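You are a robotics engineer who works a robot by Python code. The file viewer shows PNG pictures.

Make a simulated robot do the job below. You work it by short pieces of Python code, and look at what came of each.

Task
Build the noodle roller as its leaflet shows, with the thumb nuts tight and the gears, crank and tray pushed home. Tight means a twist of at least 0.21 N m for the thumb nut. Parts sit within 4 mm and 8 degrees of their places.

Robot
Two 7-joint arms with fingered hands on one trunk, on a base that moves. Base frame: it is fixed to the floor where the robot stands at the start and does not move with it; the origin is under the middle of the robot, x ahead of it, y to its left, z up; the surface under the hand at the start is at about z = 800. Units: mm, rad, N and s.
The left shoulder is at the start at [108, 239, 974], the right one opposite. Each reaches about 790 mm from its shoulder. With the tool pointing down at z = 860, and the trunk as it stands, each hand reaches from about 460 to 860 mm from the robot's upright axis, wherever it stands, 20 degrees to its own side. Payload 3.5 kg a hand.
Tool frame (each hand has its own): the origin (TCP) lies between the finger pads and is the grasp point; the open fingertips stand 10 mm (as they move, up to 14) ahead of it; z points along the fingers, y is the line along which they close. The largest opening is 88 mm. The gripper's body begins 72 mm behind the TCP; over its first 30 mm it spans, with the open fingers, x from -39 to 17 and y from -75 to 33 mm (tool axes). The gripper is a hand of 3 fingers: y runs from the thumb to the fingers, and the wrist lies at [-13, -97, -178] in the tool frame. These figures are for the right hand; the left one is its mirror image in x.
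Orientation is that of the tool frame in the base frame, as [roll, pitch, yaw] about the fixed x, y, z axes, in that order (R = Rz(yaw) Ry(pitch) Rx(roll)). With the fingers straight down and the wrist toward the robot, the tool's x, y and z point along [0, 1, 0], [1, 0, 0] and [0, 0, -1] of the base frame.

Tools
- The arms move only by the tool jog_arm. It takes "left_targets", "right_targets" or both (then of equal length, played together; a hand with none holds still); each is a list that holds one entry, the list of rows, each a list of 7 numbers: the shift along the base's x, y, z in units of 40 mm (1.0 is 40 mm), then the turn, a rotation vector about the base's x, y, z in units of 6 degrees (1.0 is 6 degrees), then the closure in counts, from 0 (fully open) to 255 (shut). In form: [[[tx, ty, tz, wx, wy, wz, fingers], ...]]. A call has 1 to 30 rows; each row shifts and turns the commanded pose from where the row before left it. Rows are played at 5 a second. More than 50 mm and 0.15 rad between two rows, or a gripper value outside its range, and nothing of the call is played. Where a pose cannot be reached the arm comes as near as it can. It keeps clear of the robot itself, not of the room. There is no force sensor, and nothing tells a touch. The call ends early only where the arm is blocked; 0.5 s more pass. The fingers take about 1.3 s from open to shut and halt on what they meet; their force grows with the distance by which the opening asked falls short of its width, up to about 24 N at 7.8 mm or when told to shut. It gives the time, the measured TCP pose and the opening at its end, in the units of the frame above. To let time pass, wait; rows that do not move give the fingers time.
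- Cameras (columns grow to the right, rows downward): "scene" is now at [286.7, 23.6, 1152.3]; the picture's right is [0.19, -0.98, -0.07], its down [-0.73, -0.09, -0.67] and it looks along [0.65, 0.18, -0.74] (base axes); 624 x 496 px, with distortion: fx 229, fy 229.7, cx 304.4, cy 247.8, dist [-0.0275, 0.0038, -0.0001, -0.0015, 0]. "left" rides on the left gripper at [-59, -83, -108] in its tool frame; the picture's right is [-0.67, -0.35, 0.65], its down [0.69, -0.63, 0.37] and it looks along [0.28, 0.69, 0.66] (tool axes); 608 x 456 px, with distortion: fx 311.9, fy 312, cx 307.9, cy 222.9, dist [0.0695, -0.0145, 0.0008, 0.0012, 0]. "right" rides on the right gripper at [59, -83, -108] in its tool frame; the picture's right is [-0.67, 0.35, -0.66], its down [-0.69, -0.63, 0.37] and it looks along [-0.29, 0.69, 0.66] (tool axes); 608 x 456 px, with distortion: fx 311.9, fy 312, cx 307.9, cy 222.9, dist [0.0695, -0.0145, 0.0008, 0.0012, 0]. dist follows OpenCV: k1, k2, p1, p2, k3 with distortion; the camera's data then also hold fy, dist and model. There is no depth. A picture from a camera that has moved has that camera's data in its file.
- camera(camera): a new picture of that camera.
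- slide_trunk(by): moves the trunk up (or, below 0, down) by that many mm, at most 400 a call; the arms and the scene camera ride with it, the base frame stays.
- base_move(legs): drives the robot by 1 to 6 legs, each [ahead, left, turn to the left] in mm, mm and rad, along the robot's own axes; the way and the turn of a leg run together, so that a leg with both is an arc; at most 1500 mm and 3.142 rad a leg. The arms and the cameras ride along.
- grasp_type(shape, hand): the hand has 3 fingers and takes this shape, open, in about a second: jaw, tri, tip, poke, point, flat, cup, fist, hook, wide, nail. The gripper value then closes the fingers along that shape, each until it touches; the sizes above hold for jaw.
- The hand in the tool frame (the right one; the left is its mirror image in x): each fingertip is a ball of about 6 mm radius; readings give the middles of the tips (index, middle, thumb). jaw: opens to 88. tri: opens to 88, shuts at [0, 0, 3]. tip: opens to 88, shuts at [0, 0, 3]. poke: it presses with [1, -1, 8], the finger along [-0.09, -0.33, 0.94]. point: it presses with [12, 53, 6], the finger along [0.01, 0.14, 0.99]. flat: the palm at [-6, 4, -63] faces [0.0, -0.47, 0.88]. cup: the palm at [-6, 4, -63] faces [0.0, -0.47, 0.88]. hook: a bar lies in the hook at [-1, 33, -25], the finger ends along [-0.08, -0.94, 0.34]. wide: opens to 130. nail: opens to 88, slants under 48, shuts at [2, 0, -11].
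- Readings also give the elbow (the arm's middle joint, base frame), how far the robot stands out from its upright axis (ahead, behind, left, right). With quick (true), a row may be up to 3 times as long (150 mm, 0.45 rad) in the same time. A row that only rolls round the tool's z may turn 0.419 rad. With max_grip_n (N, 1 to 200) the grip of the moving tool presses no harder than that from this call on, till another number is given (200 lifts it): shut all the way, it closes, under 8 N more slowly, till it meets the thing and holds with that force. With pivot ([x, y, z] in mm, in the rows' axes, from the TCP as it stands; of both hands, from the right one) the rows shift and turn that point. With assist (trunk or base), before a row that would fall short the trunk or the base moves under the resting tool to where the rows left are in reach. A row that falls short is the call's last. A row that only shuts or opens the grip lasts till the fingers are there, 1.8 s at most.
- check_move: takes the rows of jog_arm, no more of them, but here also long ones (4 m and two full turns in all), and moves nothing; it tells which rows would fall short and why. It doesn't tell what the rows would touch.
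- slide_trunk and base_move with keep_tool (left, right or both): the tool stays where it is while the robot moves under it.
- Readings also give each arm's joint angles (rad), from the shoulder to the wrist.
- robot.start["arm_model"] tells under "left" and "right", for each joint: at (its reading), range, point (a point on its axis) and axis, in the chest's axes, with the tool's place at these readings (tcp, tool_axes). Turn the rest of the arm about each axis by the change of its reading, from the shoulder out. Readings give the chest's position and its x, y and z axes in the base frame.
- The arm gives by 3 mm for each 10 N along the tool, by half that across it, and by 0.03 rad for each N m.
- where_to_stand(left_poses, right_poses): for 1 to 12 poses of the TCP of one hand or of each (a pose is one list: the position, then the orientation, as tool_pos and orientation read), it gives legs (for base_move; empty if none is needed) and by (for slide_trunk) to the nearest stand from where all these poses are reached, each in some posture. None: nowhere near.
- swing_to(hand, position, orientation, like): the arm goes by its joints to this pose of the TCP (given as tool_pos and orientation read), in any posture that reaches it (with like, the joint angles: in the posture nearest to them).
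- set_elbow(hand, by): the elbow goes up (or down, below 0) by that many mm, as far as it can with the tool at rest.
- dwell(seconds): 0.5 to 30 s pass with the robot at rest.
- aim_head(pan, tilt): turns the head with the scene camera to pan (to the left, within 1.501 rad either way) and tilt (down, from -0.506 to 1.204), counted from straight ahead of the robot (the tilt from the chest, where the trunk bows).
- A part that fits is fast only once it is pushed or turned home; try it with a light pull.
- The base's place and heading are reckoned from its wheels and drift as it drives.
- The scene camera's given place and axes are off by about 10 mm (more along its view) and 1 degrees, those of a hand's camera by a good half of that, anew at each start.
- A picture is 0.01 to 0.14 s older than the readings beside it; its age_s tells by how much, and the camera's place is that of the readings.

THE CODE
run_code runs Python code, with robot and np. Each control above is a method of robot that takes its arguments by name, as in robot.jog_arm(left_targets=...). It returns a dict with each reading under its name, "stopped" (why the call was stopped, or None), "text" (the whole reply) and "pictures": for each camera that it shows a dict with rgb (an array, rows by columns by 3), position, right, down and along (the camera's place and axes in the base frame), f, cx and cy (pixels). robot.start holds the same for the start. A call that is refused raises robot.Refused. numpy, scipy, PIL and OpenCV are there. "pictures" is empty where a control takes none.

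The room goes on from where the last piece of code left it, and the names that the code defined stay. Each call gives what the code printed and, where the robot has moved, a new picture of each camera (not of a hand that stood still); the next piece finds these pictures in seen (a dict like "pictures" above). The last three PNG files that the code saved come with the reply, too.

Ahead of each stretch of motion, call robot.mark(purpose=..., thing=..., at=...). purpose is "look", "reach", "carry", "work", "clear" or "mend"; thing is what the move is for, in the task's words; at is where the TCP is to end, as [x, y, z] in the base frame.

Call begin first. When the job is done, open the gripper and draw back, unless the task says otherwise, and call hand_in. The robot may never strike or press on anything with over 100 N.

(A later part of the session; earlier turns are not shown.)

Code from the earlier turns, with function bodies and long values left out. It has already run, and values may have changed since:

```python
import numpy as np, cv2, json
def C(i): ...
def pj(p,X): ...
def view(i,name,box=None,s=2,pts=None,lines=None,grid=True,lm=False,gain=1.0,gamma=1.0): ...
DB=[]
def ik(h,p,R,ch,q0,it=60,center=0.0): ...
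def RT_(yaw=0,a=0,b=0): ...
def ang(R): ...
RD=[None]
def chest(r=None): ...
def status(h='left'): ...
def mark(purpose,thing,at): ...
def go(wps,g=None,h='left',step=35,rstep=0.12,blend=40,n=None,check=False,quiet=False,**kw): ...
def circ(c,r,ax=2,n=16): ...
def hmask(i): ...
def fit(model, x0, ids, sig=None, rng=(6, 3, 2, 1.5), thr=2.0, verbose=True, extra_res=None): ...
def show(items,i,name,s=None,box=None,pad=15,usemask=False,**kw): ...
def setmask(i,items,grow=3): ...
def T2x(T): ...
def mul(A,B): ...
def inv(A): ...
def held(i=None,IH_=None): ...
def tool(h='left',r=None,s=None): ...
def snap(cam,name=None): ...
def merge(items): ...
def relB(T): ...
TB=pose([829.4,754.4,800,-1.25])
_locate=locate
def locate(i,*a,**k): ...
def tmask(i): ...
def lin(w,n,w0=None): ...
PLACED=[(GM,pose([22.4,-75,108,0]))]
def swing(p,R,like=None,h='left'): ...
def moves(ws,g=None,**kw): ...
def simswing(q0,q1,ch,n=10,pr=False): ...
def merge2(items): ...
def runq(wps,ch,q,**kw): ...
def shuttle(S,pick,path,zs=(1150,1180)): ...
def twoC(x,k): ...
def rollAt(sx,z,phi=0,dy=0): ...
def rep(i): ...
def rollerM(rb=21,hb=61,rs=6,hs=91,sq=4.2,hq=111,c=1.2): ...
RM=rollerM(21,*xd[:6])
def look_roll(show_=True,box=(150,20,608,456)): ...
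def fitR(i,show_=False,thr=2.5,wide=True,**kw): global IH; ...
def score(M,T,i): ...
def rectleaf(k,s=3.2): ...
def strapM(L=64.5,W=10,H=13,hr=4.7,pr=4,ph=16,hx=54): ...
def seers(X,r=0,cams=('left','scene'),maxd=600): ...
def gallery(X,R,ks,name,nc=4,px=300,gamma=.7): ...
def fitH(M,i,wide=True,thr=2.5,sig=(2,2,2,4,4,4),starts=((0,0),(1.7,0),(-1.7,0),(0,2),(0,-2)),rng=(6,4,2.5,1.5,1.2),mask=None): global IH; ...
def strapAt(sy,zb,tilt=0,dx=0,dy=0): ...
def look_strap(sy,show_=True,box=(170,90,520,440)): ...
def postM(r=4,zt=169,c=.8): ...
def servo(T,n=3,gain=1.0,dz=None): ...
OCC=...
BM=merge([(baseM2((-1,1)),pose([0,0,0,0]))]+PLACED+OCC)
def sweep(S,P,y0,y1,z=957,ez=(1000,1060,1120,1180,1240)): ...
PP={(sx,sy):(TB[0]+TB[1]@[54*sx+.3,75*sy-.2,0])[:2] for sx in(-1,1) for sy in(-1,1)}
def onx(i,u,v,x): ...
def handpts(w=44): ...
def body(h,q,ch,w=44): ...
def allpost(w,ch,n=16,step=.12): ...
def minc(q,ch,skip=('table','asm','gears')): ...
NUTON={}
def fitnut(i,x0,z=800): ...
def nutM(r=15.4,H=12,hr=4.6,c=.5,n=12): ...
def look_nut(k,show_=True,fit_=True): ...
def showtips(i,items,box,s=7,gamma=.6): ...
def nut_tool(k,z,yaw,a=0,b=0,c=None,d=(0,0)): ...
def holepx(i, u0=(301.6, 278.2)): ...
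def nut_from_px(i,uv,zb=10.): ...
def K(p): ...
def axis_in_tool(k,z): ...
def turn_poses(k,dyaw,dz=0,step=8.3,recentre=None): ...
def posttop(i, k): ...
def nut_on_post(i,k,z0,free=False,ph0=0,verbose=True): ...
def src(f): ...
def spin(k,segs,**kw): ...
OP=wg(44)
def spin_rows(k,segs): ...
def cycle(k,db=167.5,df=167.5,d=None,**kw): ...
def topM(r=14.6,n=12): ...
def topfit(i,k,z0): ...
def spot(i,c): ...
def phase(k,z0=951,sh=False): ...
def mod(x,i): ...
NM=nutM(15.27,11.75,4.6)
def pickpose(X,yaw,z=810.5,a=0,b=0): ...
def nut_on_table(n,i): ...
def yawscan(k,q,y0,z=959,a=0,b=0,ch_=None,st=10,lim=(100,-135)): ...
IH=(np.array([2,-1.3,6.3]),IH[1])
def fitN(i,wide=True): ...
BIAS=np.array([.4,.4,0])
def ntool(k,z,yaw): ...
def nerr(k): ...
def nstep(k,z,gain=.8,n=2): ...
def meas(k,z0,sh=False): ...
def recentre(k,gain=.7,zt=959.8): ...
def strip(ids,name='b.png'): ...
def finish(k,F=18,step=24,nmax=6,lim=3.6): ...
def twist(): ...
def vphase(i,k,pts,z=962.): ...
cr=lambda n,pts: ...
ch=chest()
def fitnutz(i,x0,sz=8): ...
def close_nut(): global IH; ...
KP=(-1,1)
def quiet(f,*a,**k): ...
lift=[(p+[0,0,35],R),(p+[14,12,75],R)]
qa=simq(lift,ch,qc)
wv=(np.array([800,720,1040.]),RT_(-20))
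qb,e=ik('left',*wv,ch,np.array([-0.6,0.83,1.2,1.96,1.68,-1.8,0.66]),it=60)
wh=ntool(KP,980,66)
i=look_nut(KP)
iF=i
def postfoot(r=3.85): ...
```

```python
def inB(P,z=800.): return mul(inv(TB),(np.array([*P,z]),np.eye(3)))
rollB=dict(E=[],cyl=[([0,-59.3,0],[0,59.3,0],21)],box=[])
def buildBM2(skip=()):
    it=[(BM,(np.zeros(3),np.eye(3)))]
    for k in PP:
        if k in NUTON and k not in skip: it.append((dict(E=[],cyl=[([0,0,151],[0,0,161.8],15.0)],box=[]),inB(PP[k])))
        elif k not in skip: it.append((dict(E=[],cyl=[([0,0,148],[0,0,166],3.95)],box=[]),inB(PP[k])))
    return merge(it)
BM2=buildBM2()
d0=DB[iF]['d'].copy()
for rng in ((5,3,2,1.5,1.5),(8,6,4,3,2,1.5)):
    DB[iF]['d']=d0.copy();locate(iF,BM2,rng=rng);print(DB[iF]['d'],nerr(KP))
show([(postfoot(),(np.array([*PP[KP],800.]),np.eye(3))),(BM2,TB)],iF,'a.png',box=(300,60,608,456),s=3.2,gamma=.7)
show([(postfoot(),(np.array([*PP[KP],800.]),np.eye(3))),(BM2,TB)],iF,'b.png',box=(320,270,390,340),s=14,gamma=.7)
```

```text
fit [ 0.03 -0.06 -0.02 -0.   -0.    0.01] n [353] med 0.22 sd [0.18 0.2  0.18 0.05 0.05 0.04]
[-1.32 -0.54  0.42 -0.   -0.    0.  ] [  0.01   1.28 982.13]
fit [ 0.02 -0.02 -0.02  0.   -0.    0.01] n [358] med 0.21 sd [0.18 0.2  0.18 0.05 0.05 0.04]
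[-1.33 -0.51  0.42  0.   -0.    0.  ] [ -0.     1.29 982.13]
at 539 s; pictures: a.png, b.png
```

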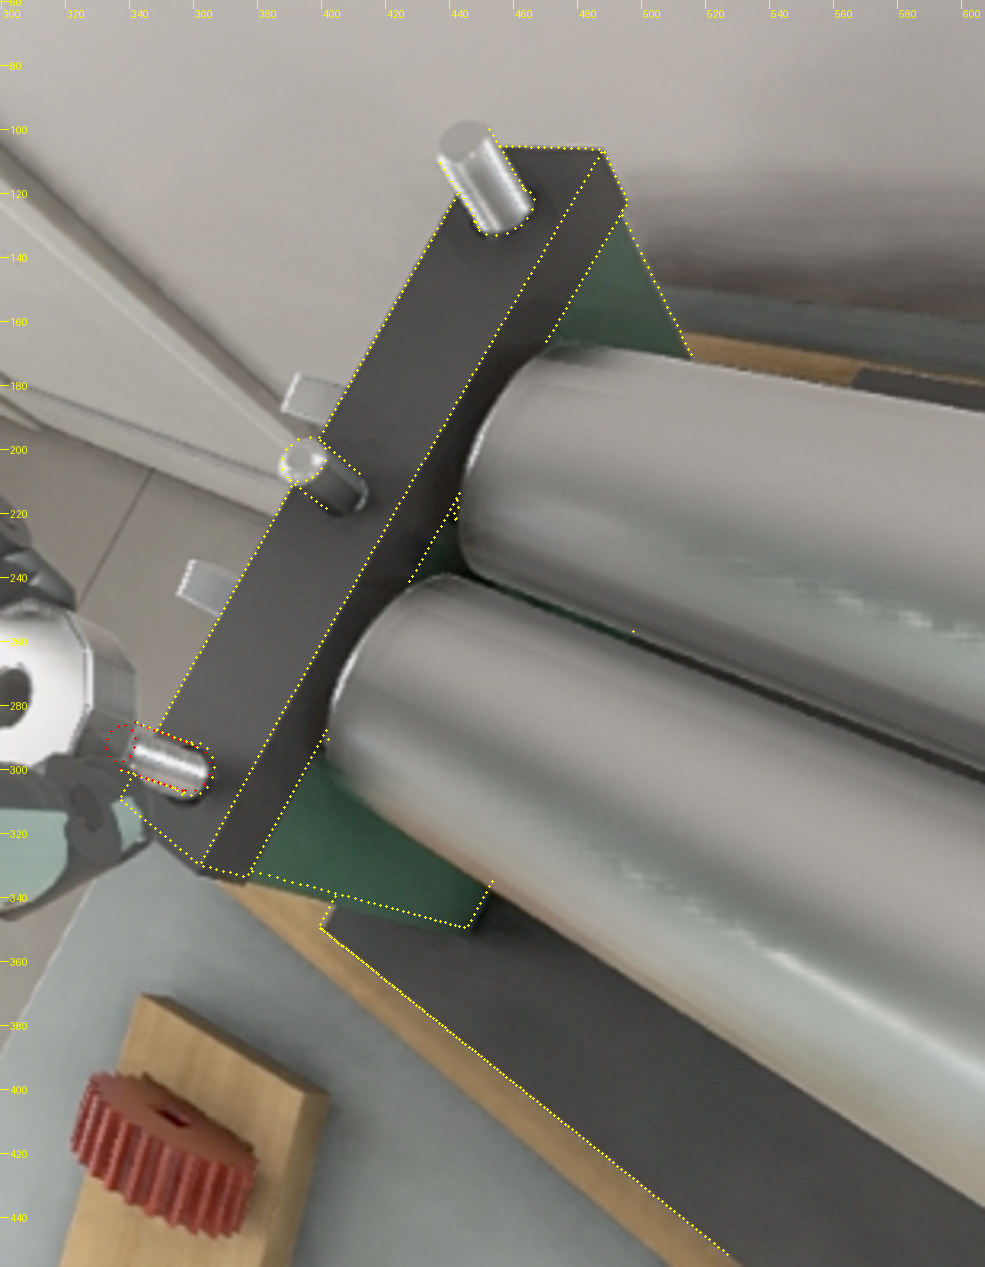

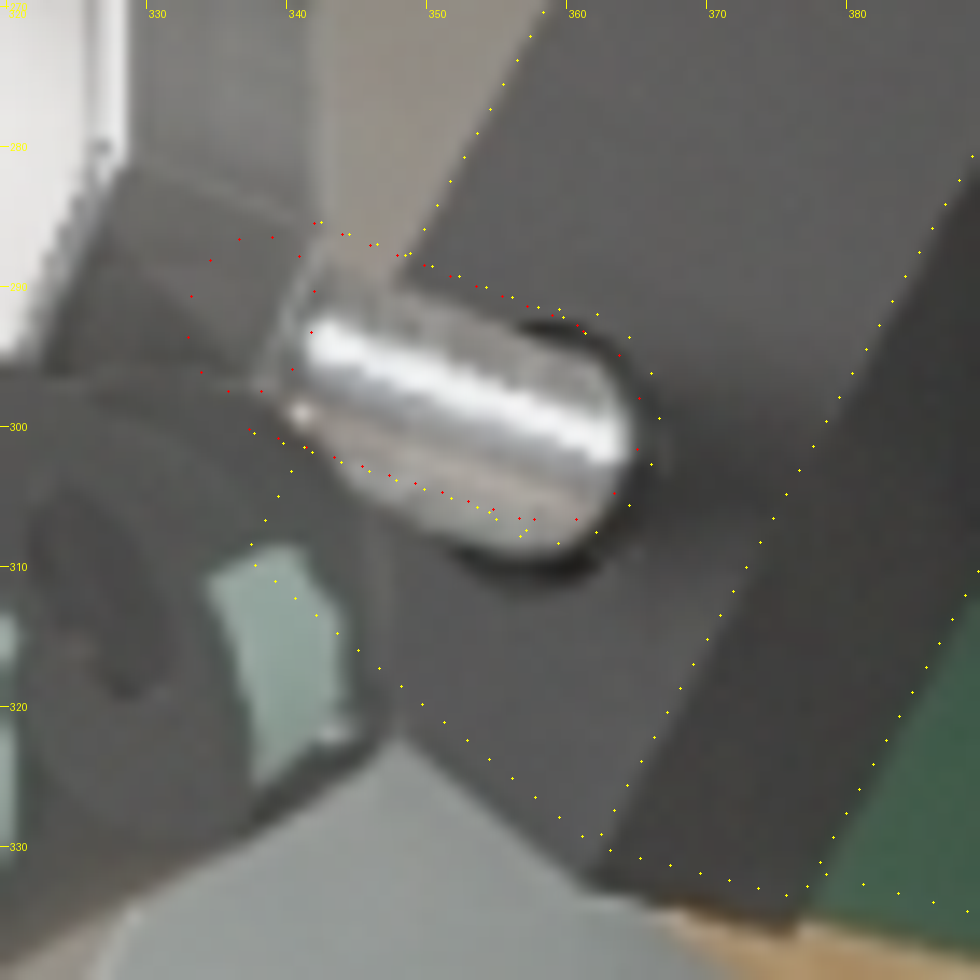

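```python
def tightmask(i,nut=True):
    m=tmask(i).copy()
    if nut:
        T=held(i);t=np.linspace(0,2*np.pi,24);P=np.vstack([np.c_[16.3*np.cos(t),16.3*np.sin(t),0*t+z] for z in(0,12)]);U=pj(C(i),T[0]+P@T[1].T);cv2.fillPoly(m,[cv2.convexHull(U.round().astype(np.int32))],255)
    m=cv2.dilate(m,np.ones((3,3),np.uint8));h=hmask(i).copy();h[:,335:]=0;DB[i]['mask']=np.maximum(m,h)
def locate2(i,M,starts=((0,0,0),(1.5,0,0),(-1.5,0,0),(0,1.5,0),(0,-1.5,0),(1.5,0,-1.5),(0,0,-1.5),(0,0,1.5)),sig=(1.5,1.5,1.5,.15,.15,.15)):
    d0=DB[i]['d'].copy();res=[]
    for s in starts:
        DB[i]['d']=d0+np.r_[s,0,0,0];_locate(i,M,sig=sig,rng=(4,2.5,1.5,1.2),verbose=False);res.append((score(M,TB,i),DB[i]['d'].copy()))
    res.sort(key=lambda r:-r[0]);DB[i]['d']=res[0][1];print('locate2',[(round(float(r[0]),2),(r[1]*[1,1,1,57.3,57.3,57.3]).round(2).tolist()) for r in res[:3]])
tightmask(iF);locate2(iF,BM2);print(nerr(KP),tool())
im=show([(BM2,TB)],iF,'a.png',box=(300,60,608,456),s=3.2,gamma=.7,usemask=True)
show([(postfoot(),(np.array([*PP[KP],800.]),np.eye(3))),(BM2,TB)],iF,'b.png',box=(320,270,390,340),s=14,gamma=.7)
```

```text
locate2 [(5.51, [-0.9, -1.02, 0.96, -0.04, -0.1, 0.32]), (5.51, [-0.89, -1.0, 0.95, -0.04, -0.1, 0.32]), (5.51, [-0.88, -0.99, 0.97, -0.04, -0.1, 0.32])]
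[  0.43   1.68 981.8 ] (array([780.39, 831.64, 989.62]), array([[-0.91,  0.41, -0.01],
       [ 0.41,  0.91,  0.  ],
       [ 0.01,  0.  , -1.  ]]))
at 539 s; pictures: a.png, b.png
```

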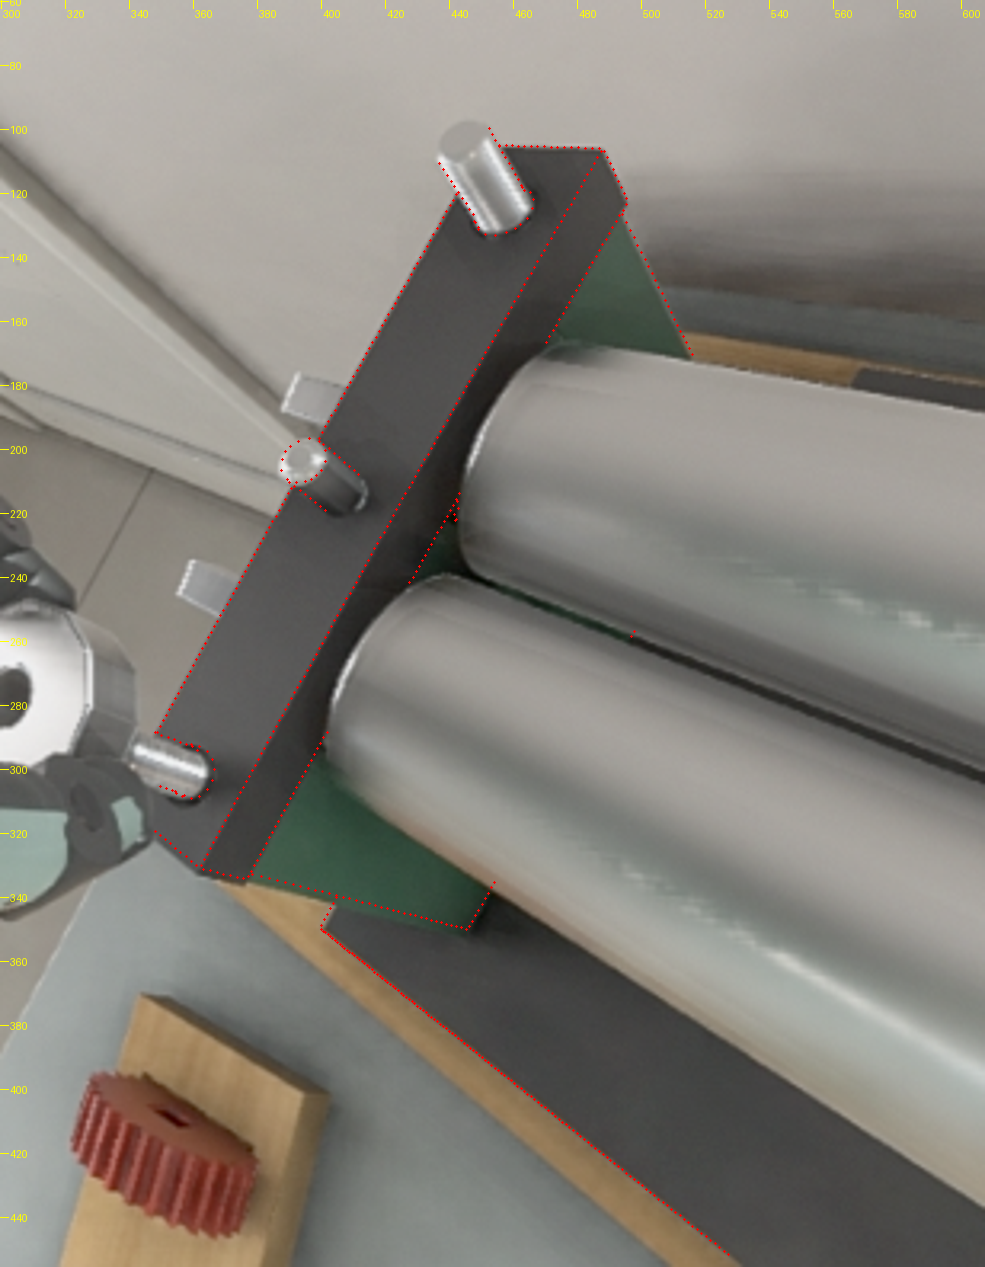

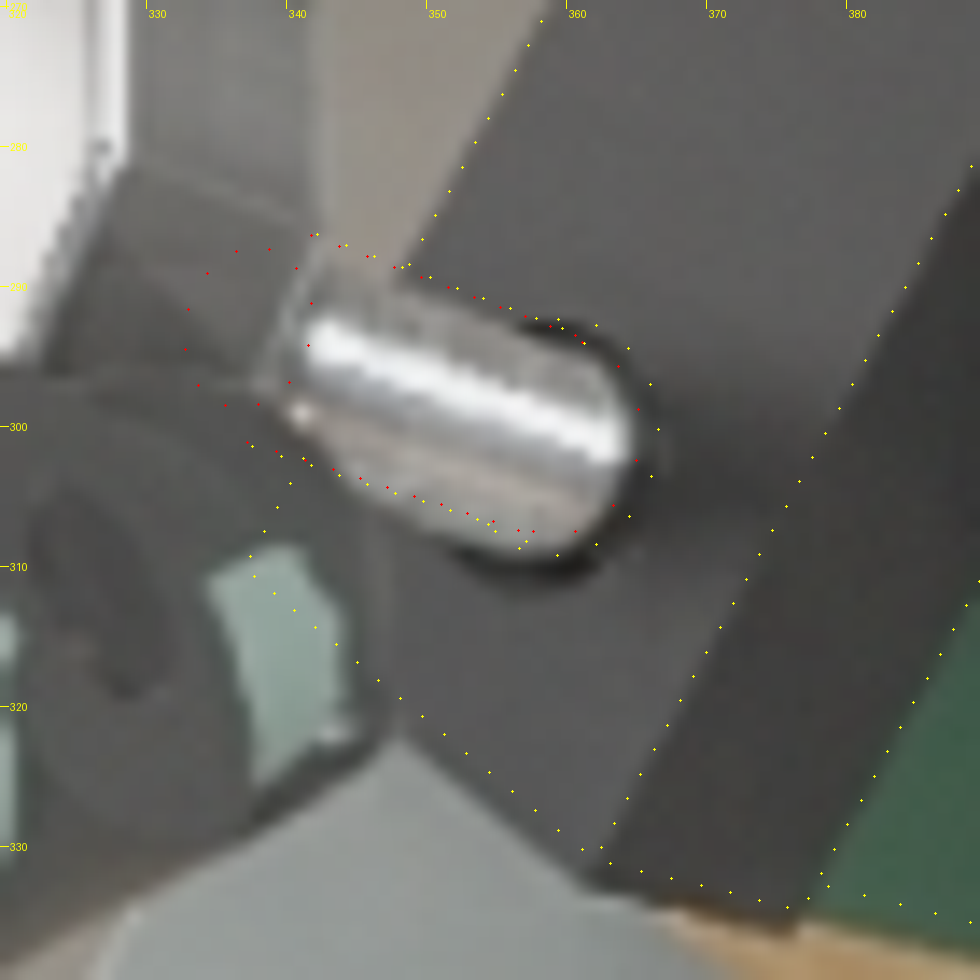

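```python
def postoff(i,k):
    m=lambda x,_:(dict(E=circ([0,0,146.9],x[2],2,12),cyl=[([0,0,148],[0,0,166],x[2])],box=[]),(np.array([PP[k][0]+x[0],PP[k][1]+x[1],800.]),np.eye(3)))
    x=fit(m,[0,0,4.0],[i],sig=[1.5,1.5,.15],rng=(3,2,1.5,1.2),verbose=False);return x,m(x,i)
def look2(k,fit_=True):
    i=snap('left')
    if fit_: fitN(i)
    tightmask(i);quiet(locate2,i,BM2);x,M_=postoff(i,k);e=nerr(k)
    print('pic',i,'d',DB[i]['d'][:3],'post off',x,'err',e,'err vs post',e[:2]-x[:2],RD[0]['left_fingertips'],holepx(i)[0])
    show([(NM,held(i)),(BM2,TB),M_],i,'a.png',box=(265,235,395,345),s=8,gamma=.7);return i,e-[x[0],x[1],0]
print(postoff(iF,KP)[0])
PP[KP]=PP[KP]+[-.5,0];BM2=buildBM2()
nstep(KP,974,.75,3)
i,e=look2(KP)
```

```text
[-0.89  0.56  4.  ]
left tcp [778.84 830.69 978.7 ] ang [65.97  0.29 -0.15] w 21.7 q [-0.815, 0.934, 0.944, 1.908, 1.424, -2.224, 2.391] elb [ 474.  875. 1124.] rob [169.58 480.81 -54.48] tr [-288.0, 167.0] t 539.4  
score [8.34, 8.31, 8.09] dx [-0.04  0.06 -0.05  0.43 -0.25  0.13] IH [ 2.   -1.13  7.89]
  tilt in hand [0.14 0.85]
pic 248 d [-1.02 -0.96  0.64] post off [-0.28  0.47  3.99] err [  0.36   0.71 973.27] err vs post [0.65 0.24] [[-5.4, 14.5, 3.2], [9.6, 16.5, 3.1], [-0.9, -18.4, 2.2]] [302.33 277.7 ]
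at 539 s; pictures: scene, left, a.png
```

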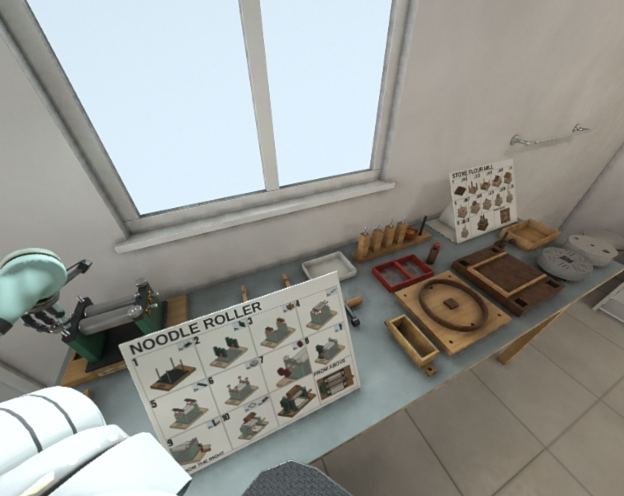

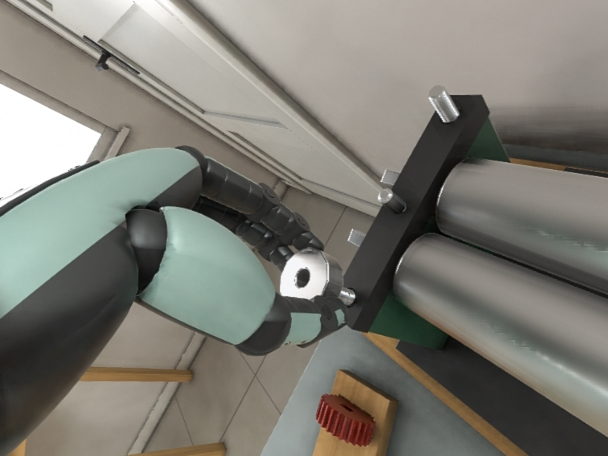

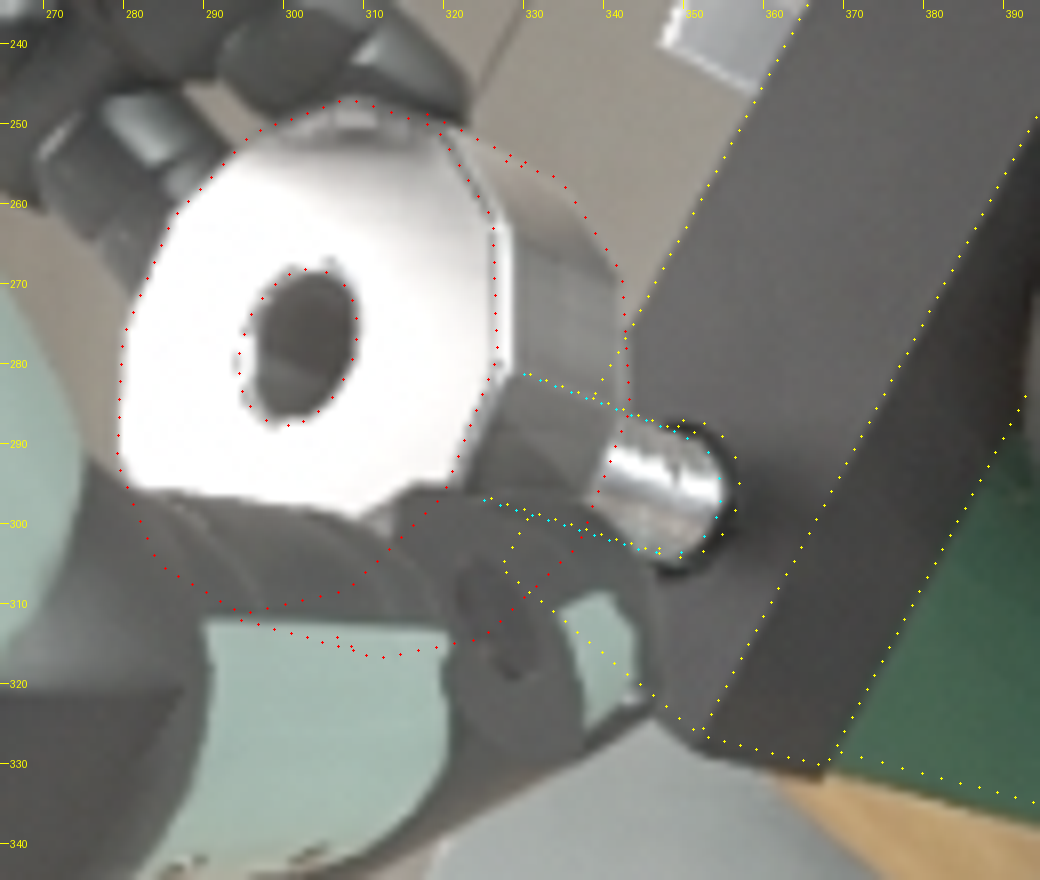

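```python
p,R=tool();moves(lin((p+[-.3,-.1,-7],R),3));status()
i,e=look2(KP,fit_=False)
```

```text
left tcp [779.54 829.63 972.1 ] ang [65.97  0.29 -0.15] w 21.7 q [-0.808, 0.925, 0.925, 1.908, 1.401, -2.208, 2.386] elb [ 475.  876. 1123.] rob [169.58 480.81 -54.48] tr [-288.0, 167.0] t 540.3  
Traceback (most recent call last):
  File "code265", line 2, in <module>
    i,e=look2(KP,fit_=False)
        ~~~~~^^^^^^^^^^^^^^^
  File "code264", line 7, in look2
    tightmask(i);quiet(locate2,i,BM2);x,M_=postoff(i,k);e=nerr(k)
                                           ~~~~~~~^^^^^
  File "code264", line 3, in postoff
    x=fit(m,[0,0,4.0],[i],sig=[1.5,1.5,.15],rng=(3,2,1.5,1.2),verbose=False);return x,m(x,i)
ValueError: need at least one array to concatenate
at 540 s; pictures: scene, left
```

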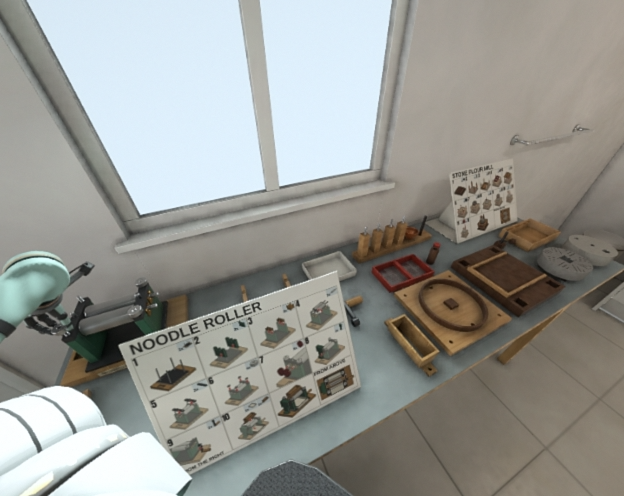

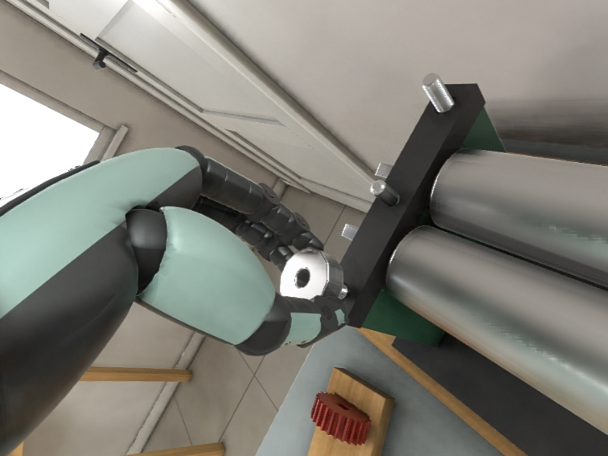

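```python
i=len(DB)-1
i=snap('left');tightmask(i);quiet(locate2,i,BM2);e=nerr(KP);h=holepx(i)[0];print(e,h,RD[0]['left_fingertips'])
if np.linalg.norm(h-[302.33,277.7])<1.6 and e[2]<968:
    nstep(KP,954.6,0,5)
    i=snap('left');tightmask(i);quiet(locate2,i,BM2);print(nerr(KP),holepx(i)[0],RD[0]['left_fingertips']);view(i,'a.png',box=(250,220,370,340),s=6,gamma=.7)
    qc=np.array(RD[0]['left_joint angles']);o=yawscan(KP,qc,66,st=15,lim=(85,-120))
```

```text
[ -0.68  -0.03 966.08] [302.34 277.66] [[-5.4, 14.5, 3.2], [9.6, 16.5, 3.1], [-0.9, -18.4, 2.2]]
left tcp [779.45 828.22 963.4 ] ang [65.97  0.29 -0.15] w 22.9 q [-0.796, 0.913, 0.899, 1.899, 1.363, -2.18, 2.372] elb [ 473.  870. 1119.] rob [169.6  480.91 -54.48] tr [-288.0, 167.0] t 541.6  
[ -0.85   0.24 956.51] [301.79 277.36] [[-5.7, 15.4, 2.6], [8.7, 16.6, 3.9], [-1.3, -18.6, 1.9]]
   -114 [-0.65  1.2   0.83  0.9   2.78 -2.38 -1.16] m 0.08 j5 {} [ 549.  845. 1154.]
   -99 [-0.72  1.11  0.94  1.01  2.66 -2.17 -1.05] m 0.20 j5 {} [ 525.  859. 1146.]
   -84 [-0.77  1.02  1.01  1.15  2.53 -1.95 -0.92] m 0.34 j5 {} [ 498.  871. 1137.]
   -69 [-0.82  0.93  1.06  1.29  2.38 -1.73 -0.76] m 0.33 j1 {} [ 470.  880. 1129.]
   -54 [-0.86  0.85  1.09  1.44  2.21 -1.53 -0.56] m 0.29 j1 {} [ 445.  886. 1123.]
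   -39 [-0.9   0.78  1.1   1.57  2.01 -1.35 -0.31] m 0.25 j1 {} [ 423.  890. 1120.]
   -24 [-0.93  0.74  1.09  1.7   1.78 -1.23  0.01] m 0.22 j1 {} [ 407.  892. 1120.]
   -9 [-0.95  0.72  1.07  1.81  1.53 -1.2   0.4 ] m 0.20 j1 {} [ 398.  892. 1118.]
   6 [-0.93  0.71  1.05  1.89  1.32 -1.29  0.81] m 0.22 j1 {} [ 399.  891. 1113.]
   21 [-0.9   0.72  1.02  1.95  1.2  -1.47  1.21] m 0.25 j1 {} [ 407.  888. 1107.]
   36 [-0.86  0.76  0.98  1.97  1.16 -1.69  1.6 ] m 0.29 j1 {} [ 424.  884. 1105.]
   51 [-0.82  0.82  0.94  1.95  1.21 -1.93  1.98] m 0.33 j1 {} [ 445.  879. 1106.]
   66 [-0.79  0.91  0.89  1.9   1.35 -2.17  2.37] m 0.36 j1 {} [ 469.  875. 1114.]
   81 [-0.76  1.    0.83  1.82  1.56 -2.39  2.77] m 0.23 j7 {} [ 494.  869. 1126.]
at 542 s; pictures: scene, left, a.png
```

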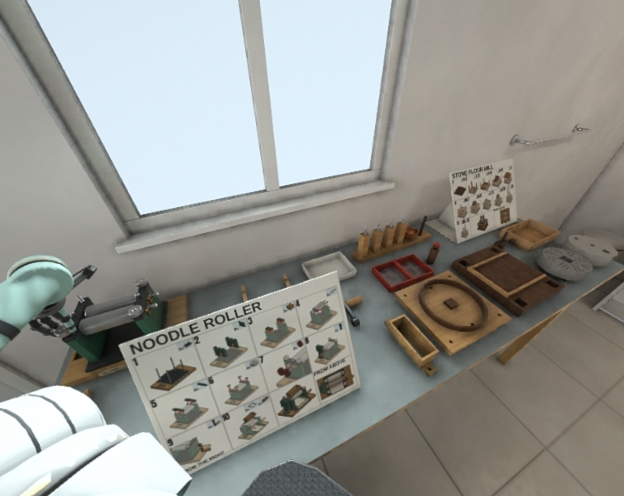

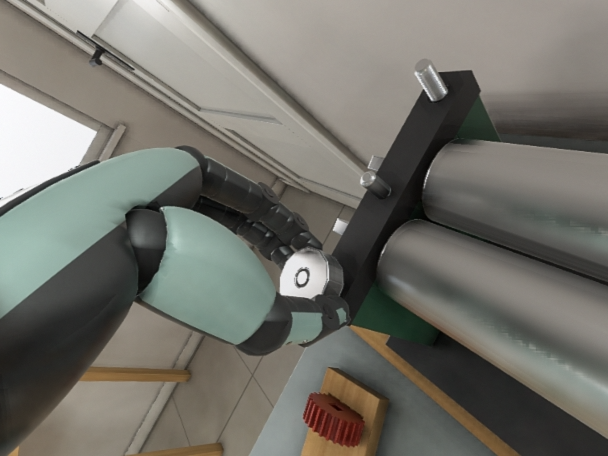

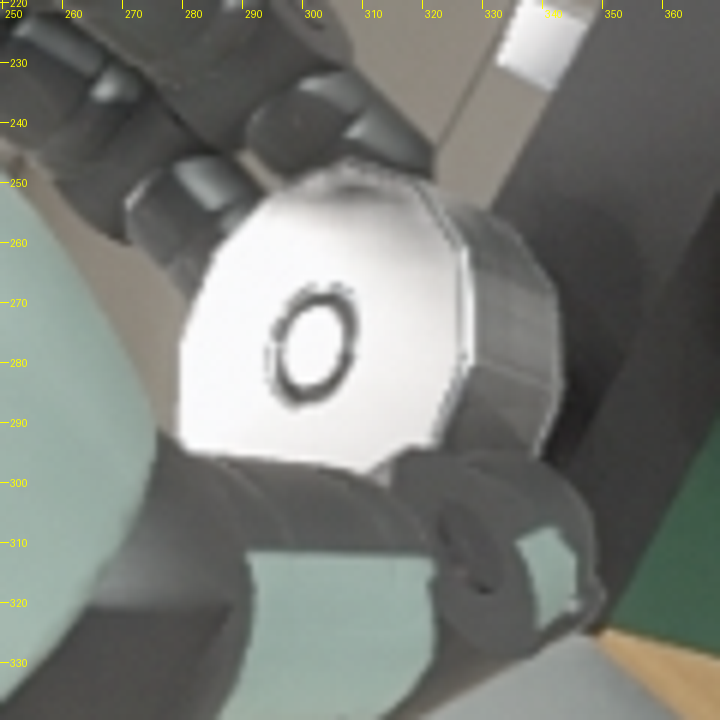

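```python
mark('work','thumb nut',[*PP[KP],959])
PIVT=IH[0]+BIAS;PIVT[2]=0;print(PIVT)
r=spin(KP,[(-162,255,8),(0,OP,1)],max_grip_n=9);tot=162
def meas(k,z0,sh=False):
    i=snap('left');DB[i]['mask']=np.maximum(hmask(i),tmask(i));quiet(locate,i,buildBM2(skip=(k,)),rng=(5,3,2,1.5,1.5));r=nut_on_post(i,k,z0);a=axis_in_tool(k,958)
    print('  nut z %.2f ph %.1f'%(r[1][0],r[1][1]%30),r[1][2:],'sc %.1f'%r[0],'axis',a[:2],'tcp',tool()[0],'pic',i,'d',DB[i]['d'][:3])
    if sh: show([r[2],(postM(3.85,167.2),(np.array([*PP[k],800.]),np.eye(3)))],i,'a.png',box=(230,200,400,360),s=5,gamma=.7)
    return r[1][0],i
zz,i=meas(KP,955,True);PIVT=np.array([1.3,-.8,0])
def margin(k,y0,y1):
    o,_=quiet(yawscan,k,np.array(RD[0]['left_joint angles']),y0,st=(y1-y0)/8 if 0 else 21,lim=(y1+1,y0-1),ch_=chest());return min(v[1] for v in o.values()),len(o)
print(margin(KP,-96,72),recentre(KP))
```

```text
[ 2.4  -0.73  0.  ]
left tcp [775.07 830.25 961.3 ] ang [-95.84   0.06  -0.03] w 43.9 q [-0.7, 1.054, 1.021, 1.068, 2.606, -2.197, -0.953] elb [ 517.  857. 1138.] rob [169.6  480.91 -54.48] tr [-288.0, 167.0] t 544.6  
  nut z 954.92 ph 19.1 [0.46 0.13] sc 7.5 axis [ 1.03 -0.51] tcp [775.76 829.95 959.9 ] pic 252 d [1.89 1.6  1.13]
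(np.float64(0.20487815772619256), 9) [-0.21 -0.18 -0.07]
at 545 s; pictures: scene, left, a.png
```

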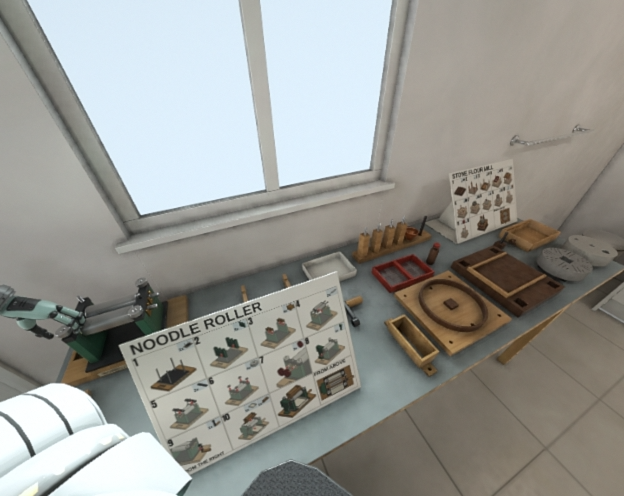

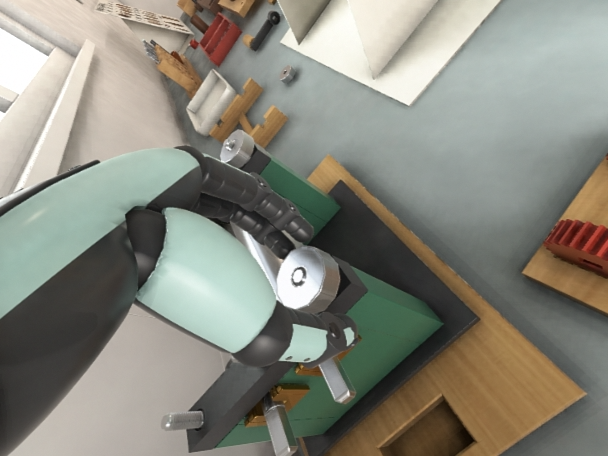

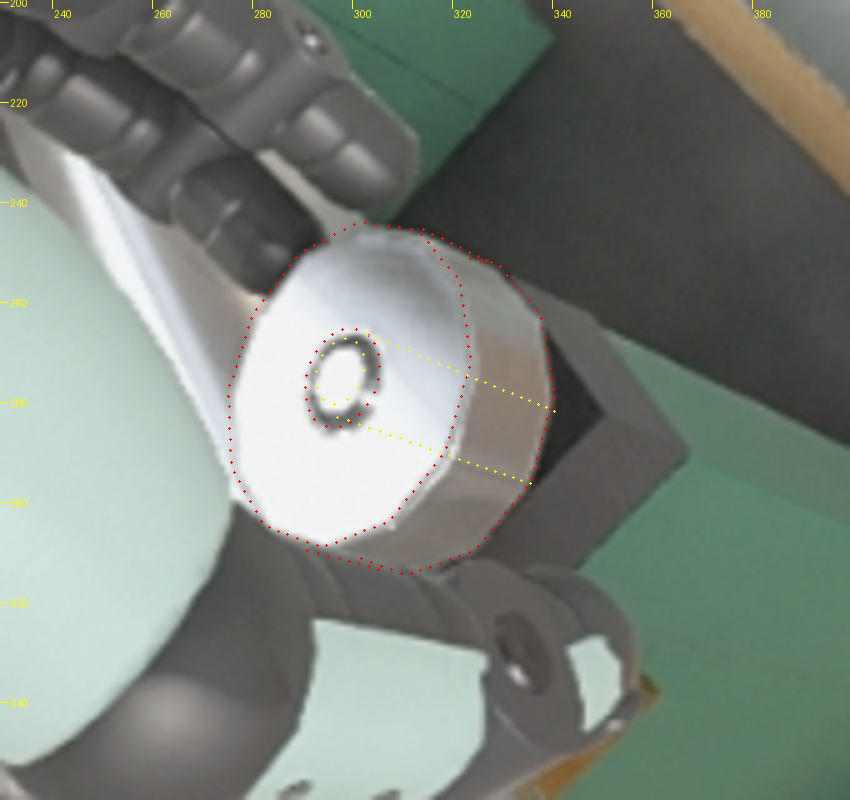

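```python
PP[KP]=PP[KP]+[.5,0];first=i
for n in range(8):
    d=recentre(KP);d=d if np.linalg.norm(d)>1.5 else None
    m=margin(KP,-96,72)
    if m[0]<.08 or m[1]<9: print('margin',m);break
    r=cycle(KP,d=d);tot+=167.5;zz,i=meas(KP,zz-.55,n==7);print('   tot',tot,'d',d,'m %.2f'%m[0])
strip(list(range(first,i+1)))
```

```text
left tcp [776.19 830.22 961.7 ] ang [-96.12   0.29   0.02] w 42.9 q [-0.716, 1.061, 1.012, 1.068, 2.615, -2.176, -0.974] elb [ 518.  861. 1138.] rob [169.6  480.91 -54.48] tr [-288.0, 167.0] t 550.3  
  nut z 953.98 ph 14.4 [0.23 0.  ] sc 7.9 axis [ 1.1  -0.19] tcp [776.21 830.28 960.26] pic 253 d [2.03 1.47 0.98]
   tot 329.5 d None m 0.20
left tcp [775.22 828.99 962.8 ] ang [-95.72   0.11   0.09] w 43.1 q [-0.71, 1.056, 1.014, 1.073, 2.606, -2.18, -0.965] elb [ 518.  861. 1138.] rob [169.58 480.81 -54.48] tr [-288.0, 167.0] t 555.8  
  nut z 953.23 ph 6.2 [ 0.19 -0.03] sc 7.6 axis [ 1.77 -0.56] tcp [775.52 829.97 959.88] pic 254 d [1.33 0.78 0.58]
   tot 497.0 d None m 0.16
left tcp [775.22 829.5  962.6 ] ang [-95.9    0.17   0.09] w 43.2 q [-0.71, 1.058, 1.009, 1.068, 2.606, -2.176, -0.974] elb [ 516.  857. 1140.] rob [169.6  480.91 -54.48] tr [-288.0, 167.0] t 561.7  
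  nut z 952.60 ph 9.5 [0.19 0.03] sc 7.2 axis [ 1.63 -0.19] tcp [775.69 830.33 959.7 ] pic 255 d [0.63 0.85 0.07]
   tot 664.5 d None m 0.18
left tcp [775.32 829.48 962.8 ] ang [-95.78  -0.06   0.03] w 43.8 q [-0.719, 1.066, 1.004, 1.063, 2.618, -2.175, -0.974] elb [ 519.  859. 1137.] rob [169.6  480.91 -54.48] tr [-288.0, 167.0] t 567.2  
  nut z 951.97 ph 15.9 [ 0.2  -0.09] sc 7.5 axis [ 1.6  -0.03] tcp [775.75 830.49 960.11] pic 256 d [0.89 0.2  0.55]
   tot 832.0 d None m 0.17
left tcp [775.79 829.28 963.  ] ang [-95.95  -0.     0.03] w 42.3 q [-0.73, 1.072, 1.002, 1.066, 2.628, -2.164, -0.981] elb [ 517.  859. 1139.] rob [169.6  480.91 -54.48] tr [-288.0, 167.0] t 572.7  
  nut z 951.94 ph 9.9 [0.23 0.02] sc 7.2 axis [ 1.12 -0.17] tcp [776.2  830.3  960.26] pic 257 d [0.91 0.18 0.61]
   tot 999.5 d None m 0.16
left tcp [775.69 829.3  963.  ] ang [-96.07   0.23  -0.15] w 43.3 q [-0.716, 1.063, 1.012, 1.066, 2.62, -2.183, -0.972] elb [ 517.  856. 1137.] rob [169.6  480.91 -54.48] tr [-288.0, 167.0] t 578.4  
  nut z 951.29 ph 10.1 [0.33 0.07] sc 7.4 axis [ 1.04 -0.22] tcp [776.27 830.26 960.5 ] pic 258 d [2.03 1.58 0.27]
   tot 1167.0 d None m 0.13
left tcp [775.63 829.01 962.4 ] ang [-96.01   0.17  -0.21] w 42.7 q [-0.719, 1.065, 1.007, 1.065, 2.623, -2.175, -0.976] elb [ 519.  857. 1140.] rob [169.58 480.81 -54.48] tr [-288.0, 167.0] t 584.3  
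  nut z 950.72 ph 14.9 [0.31 0.05] sc 7.4 axis [ 1.21 -0.47] tcp [776.08 830.02 959.53] pic 259 d [2.03 0.57 0.26]
   tot 1334.5 d None m 0.16
left tcp [774.93 829.56 962.4 ] ang [-96.01   0.11   0.21] w 43.6 q [-0.717, 1.065, 1.004, 1.066, 2.611, -2.171, -0.976] elb [ 516.  859. 1138.] rob [169.58 480.81 -54.48] tr [-288.0, 167.0] t 589.9  
  nut z 950.04 ph 10.0 [ 0.24 -0.02] sc 7.1 axis [ 0.95 -0.12] tcp [776.39 830.33 960.44] pic 260 d [ 1.34  1.3  -0.48]
   tot 1502.0 d None m 0.15
at 590 s; pictures: scene, a.png, b.png
```

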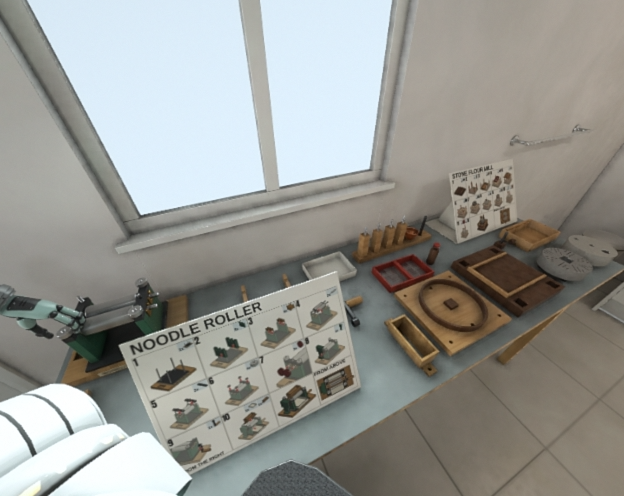

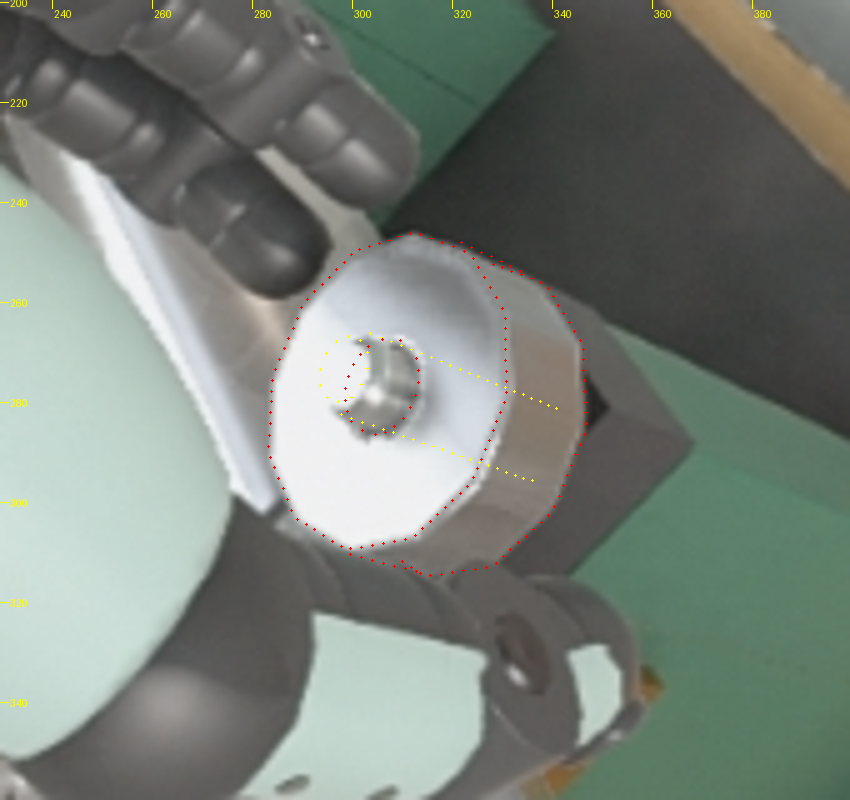

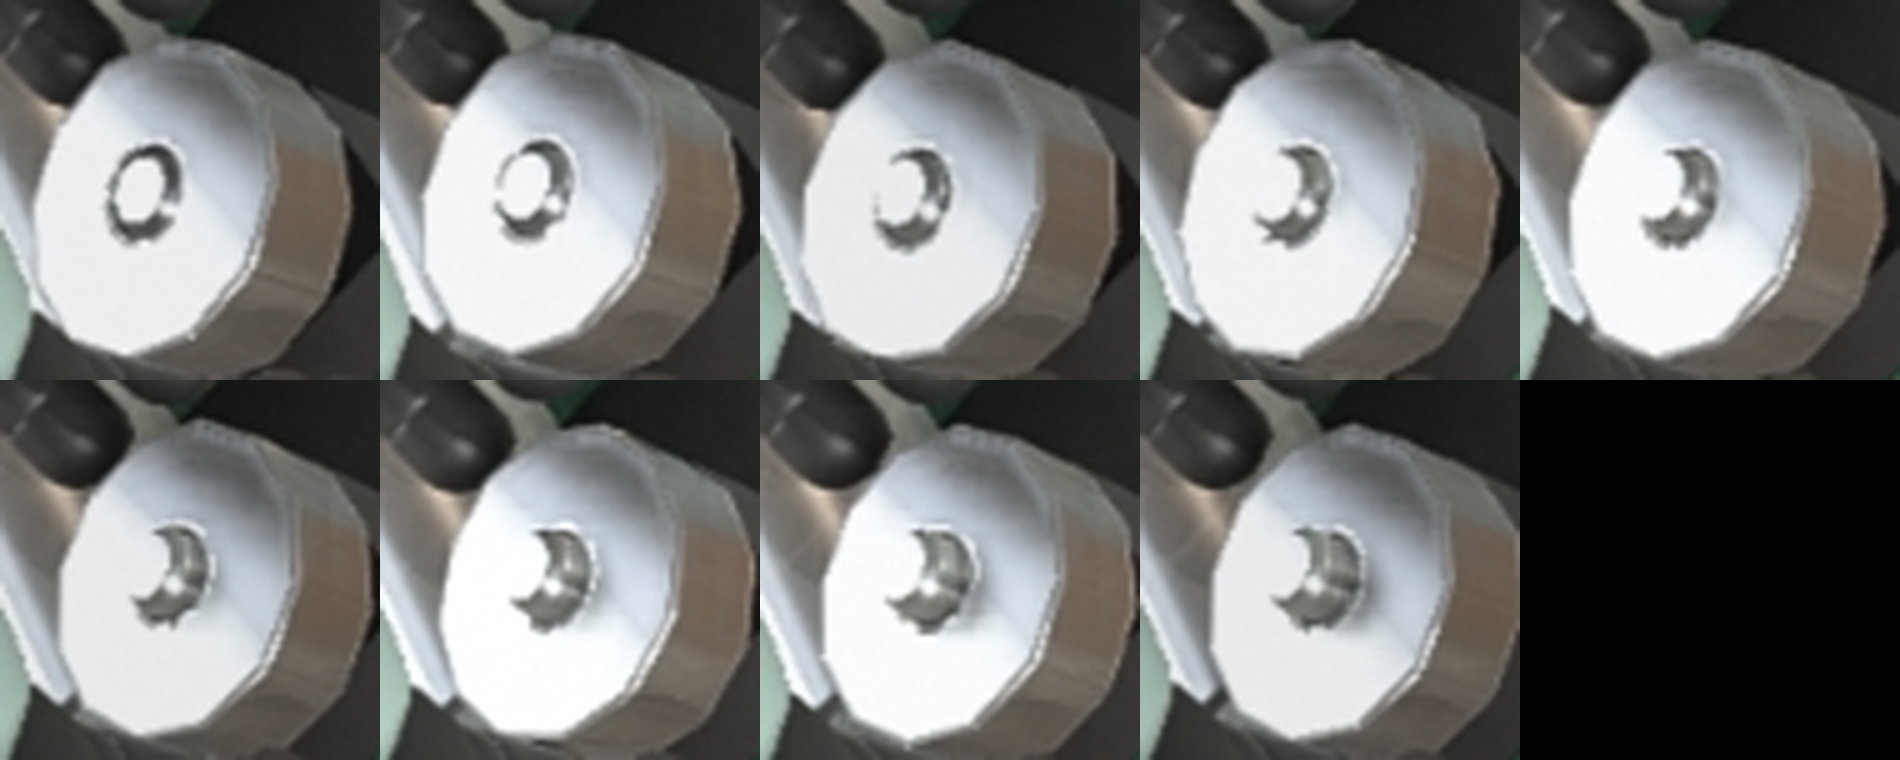

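```python
def phase(k,z0=950.4,sh=False):
    i=snap('left');DB[i]['mask']=np.maximum(hmask(i),tmask(i));quiet(locate,i,buildBM2(skip=(k,)),rng=(5,3,2,1.5,1.5));s,x,c,M_=topfit(i,k,z0)
    print('  pic',i,'sc %.1f'%s,'ph %.1f'%(x[2]%30),x[:2],'axis',axis_in_tool(k,958),'yaw %.1f'%ang(tool()[1])[0],'d',DB[i]['d'][:3])
    if sh: show([M_],i,'a.png',box=(250,210,370,340),s=6,gamma=.7)
    return i
def tips_twist():
    t=np.array(RD[0]['left_fingertips']);return t[:2,0].mean()-2.2-t[2,0]
def finish(k,nmax=6,lim=5,step=24):
    r=spin(k,[(0,255,1)],max_grip_n=200);ids=[phase(k)];print('   twist %.1f'%tips_twist(),RD[0]['left_fingertips'])
    for n in range(nmax):
        r=spin(k,[(-step,255,3)]);ids.append(phase(k));print('   twist %.1f'%tips_twist(),RD[0]['left_fingertips'])
        if tips_twist()>lim or abs(axis_in_tool(k,958)[0]-1.3)>4: break
    strip(ids);return ids
r=spin(KP,[(8,OP,1,(0,0,-1.2)),(159,OP,7)]);i=phase(KP)
d=recentre(KP,zt=959.3);print(d)
if np.linalg.norm(d[:2])>1.5: r=spin(KP,[(0,OP,2,d*.6)]);phase(KP)
ids=finish(KP)
```

```text
left tcp [778.89 828.95 959.4 ] ang [71.24  0.11 -0.09] w 44.1 q [-0.731, 0.892, 0.899, 1.885, 1.401, -2.314, 2.491] elb [ 476.  865. 1101.] rob [169.58 480.81 -54.48] tr [-288.0, 167.0] t 592.0  
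  pic 261 sc 7.1 ph 11.4 [-1.59  0.38] axis [-0.09  0.44  3.74] yaw 71.1 d [-1.01 -1.74  0.26]
[ 1.2   0.5  -1.71]
left tcp [778.69 828.99 959.5 ] ang [70.89  0.29 -0.21] w 22.9 q [-0.73, 0.894, 0.897, 1.881, 1.403, -2.316, 2.487] elb [ 476.  868. 1102.] rob [169.58 480.81 -54.48] tr [-288.0, 167.0] t 593.3  
  pic 262 sc 7.1 ph 12.1 [-1.53  0.61] axis [-0.46  0.29  3.89] yaw 70.9 d [-2.25  0.27  0.25]
   twist -0.8 [[-4.9, 15.9, 3.1], [8.8, 16.0, 4.5], [0.5, -18.2, 1.7]]
left tcp [778.69 828.48 959.4 ] ang [46.71  0.29 -0.15] w 19.1 q [-0.796, 0.773, 0.974, 1.965, 1.18, -1.904, 1.847] elb [ 439.  871. 1095.] rob [169.58 480.81 -54.48] tr [-288.0, 167.0] t 594.6  
  pic 263 sc 7.4 ph 13.0 [-1.03  0.67] axis [-0.14  0.97  3.55] yaw 46.7 d [-1.2   0.68  0.09]
   twist -0.9 [[-5.8, 15.9, 2.8], [9.5, 15.7, 2.5], [0.5, -18.2, 1.7]]
left tcp [777.31 828.25 959.9 ] ang [22.76  0.4  -0.09] w 18.5 q [-0.862, 0.7, 1.038, 1.96, 1.185, -1.534, 1.241] elb [ 409.  879. 1099.] rob [169.58 480.81 -54.48] tr [-288.0, 167.0] t 595.6  
  pic 264 sc 7.4 ph 18.9 [-0.8   0.55] axis [-0.06  1.07  3.09] yaw 22.7 d [-0.5   0.8  -0.61]
   twist 0.2 [[-6.4, 15.9, 2.8], [9.5, 15.7, 2.5], [-0.9, -17.7, 1.5]]
left tcp [777.31 828.25 960.  ] ang [-0.96  0.17  0.15] w 18.5 q [-0.902, 0.681, 1.087, 1.866, 1.414, -1.3, 0.614] elb [ 400.  883. 1105.] rob [169.6  480.91 -54.48] tr [-288.0, 167.0] t 596.6  
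  pic 265 sc 6.8 ph 24.9 [1.1  0.74] axis [-0.03 -0.33  3.39] yaw -1.0 d [-0.3   0.28 -0.33]
   twist 0.9 [[-6.4, 15.9, 2.8], [9.5, 15.7, 2.5], [-1.6, -17.8, 1.4]]
left tcp [777.14 828.39 959.8 ] ang [-25.02   0.06  -0.21] w 18.4 q [-0.878, 0.707, 1.133, 1.705, 1.777, -1.321, 0.002] elb [ 411.  882. 1103.] rob [169.6  480.91 -54.48] tr [-288.0, 167.0] t 597.5  
  pic 266 sc 6.5 ph 5.9 [0.19 0.23] axis [-0.45 -0.3   1.89] yaw -25.1 d [ 0.99  1.35 -0.43]
   twist 2.1 [[-5.9, 16.0, 3.5], [9.5, 15.7, 2.5], [-2.5, -18.3, 2.5]]
left tcp [776.92 828.33 960.  ] ang [-48.86   0.06  -0.21] w 18.4 q [-0.834, 0.792, 1.143, 1.499, 2.121, -1.543, -0.447] elb [ 437.  884. 1108.] rob [169.58 480.81 -54.48] tr [-288.0, 167.0] t 598.4  
  pic 267 sc 6.2 ph 15.2 [0.24 0.43] axis [-0.3   0.35  2.29] yaw -48.8 d [ 1.71  0.75 -0.87]
   twist 2.8 [[-5.9, 16.0, 3.5], [10.8, 15.2, 2.3], [-2.5, -18.3, 2.5]]
left tcp [776.84 828.45 959.4 ] ang [-73.03   0.11  -0.21] w 18.9 q [-0.782, 0.922, 1.101, 1.274, 2.396, -1.848, -0.761] elb [ 476.  874. 1124.] rob [169.58 480.81 -54.48] tr [-288.0, 167.0] t 599.4  
  pic 268 sc 8.6 ph 5.5 [0.04 0.44] axis [0.36 0.11 2.17] yaw -73.1 d [0.69 1.53 0.11]
   twist 1.1 [[-6.8, 14.9, 3.2], [8.9, 14.5, 3.0], [-2.3, -17.9, 1.6]]
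at 599 s; pictures: scene, left, b.png
```

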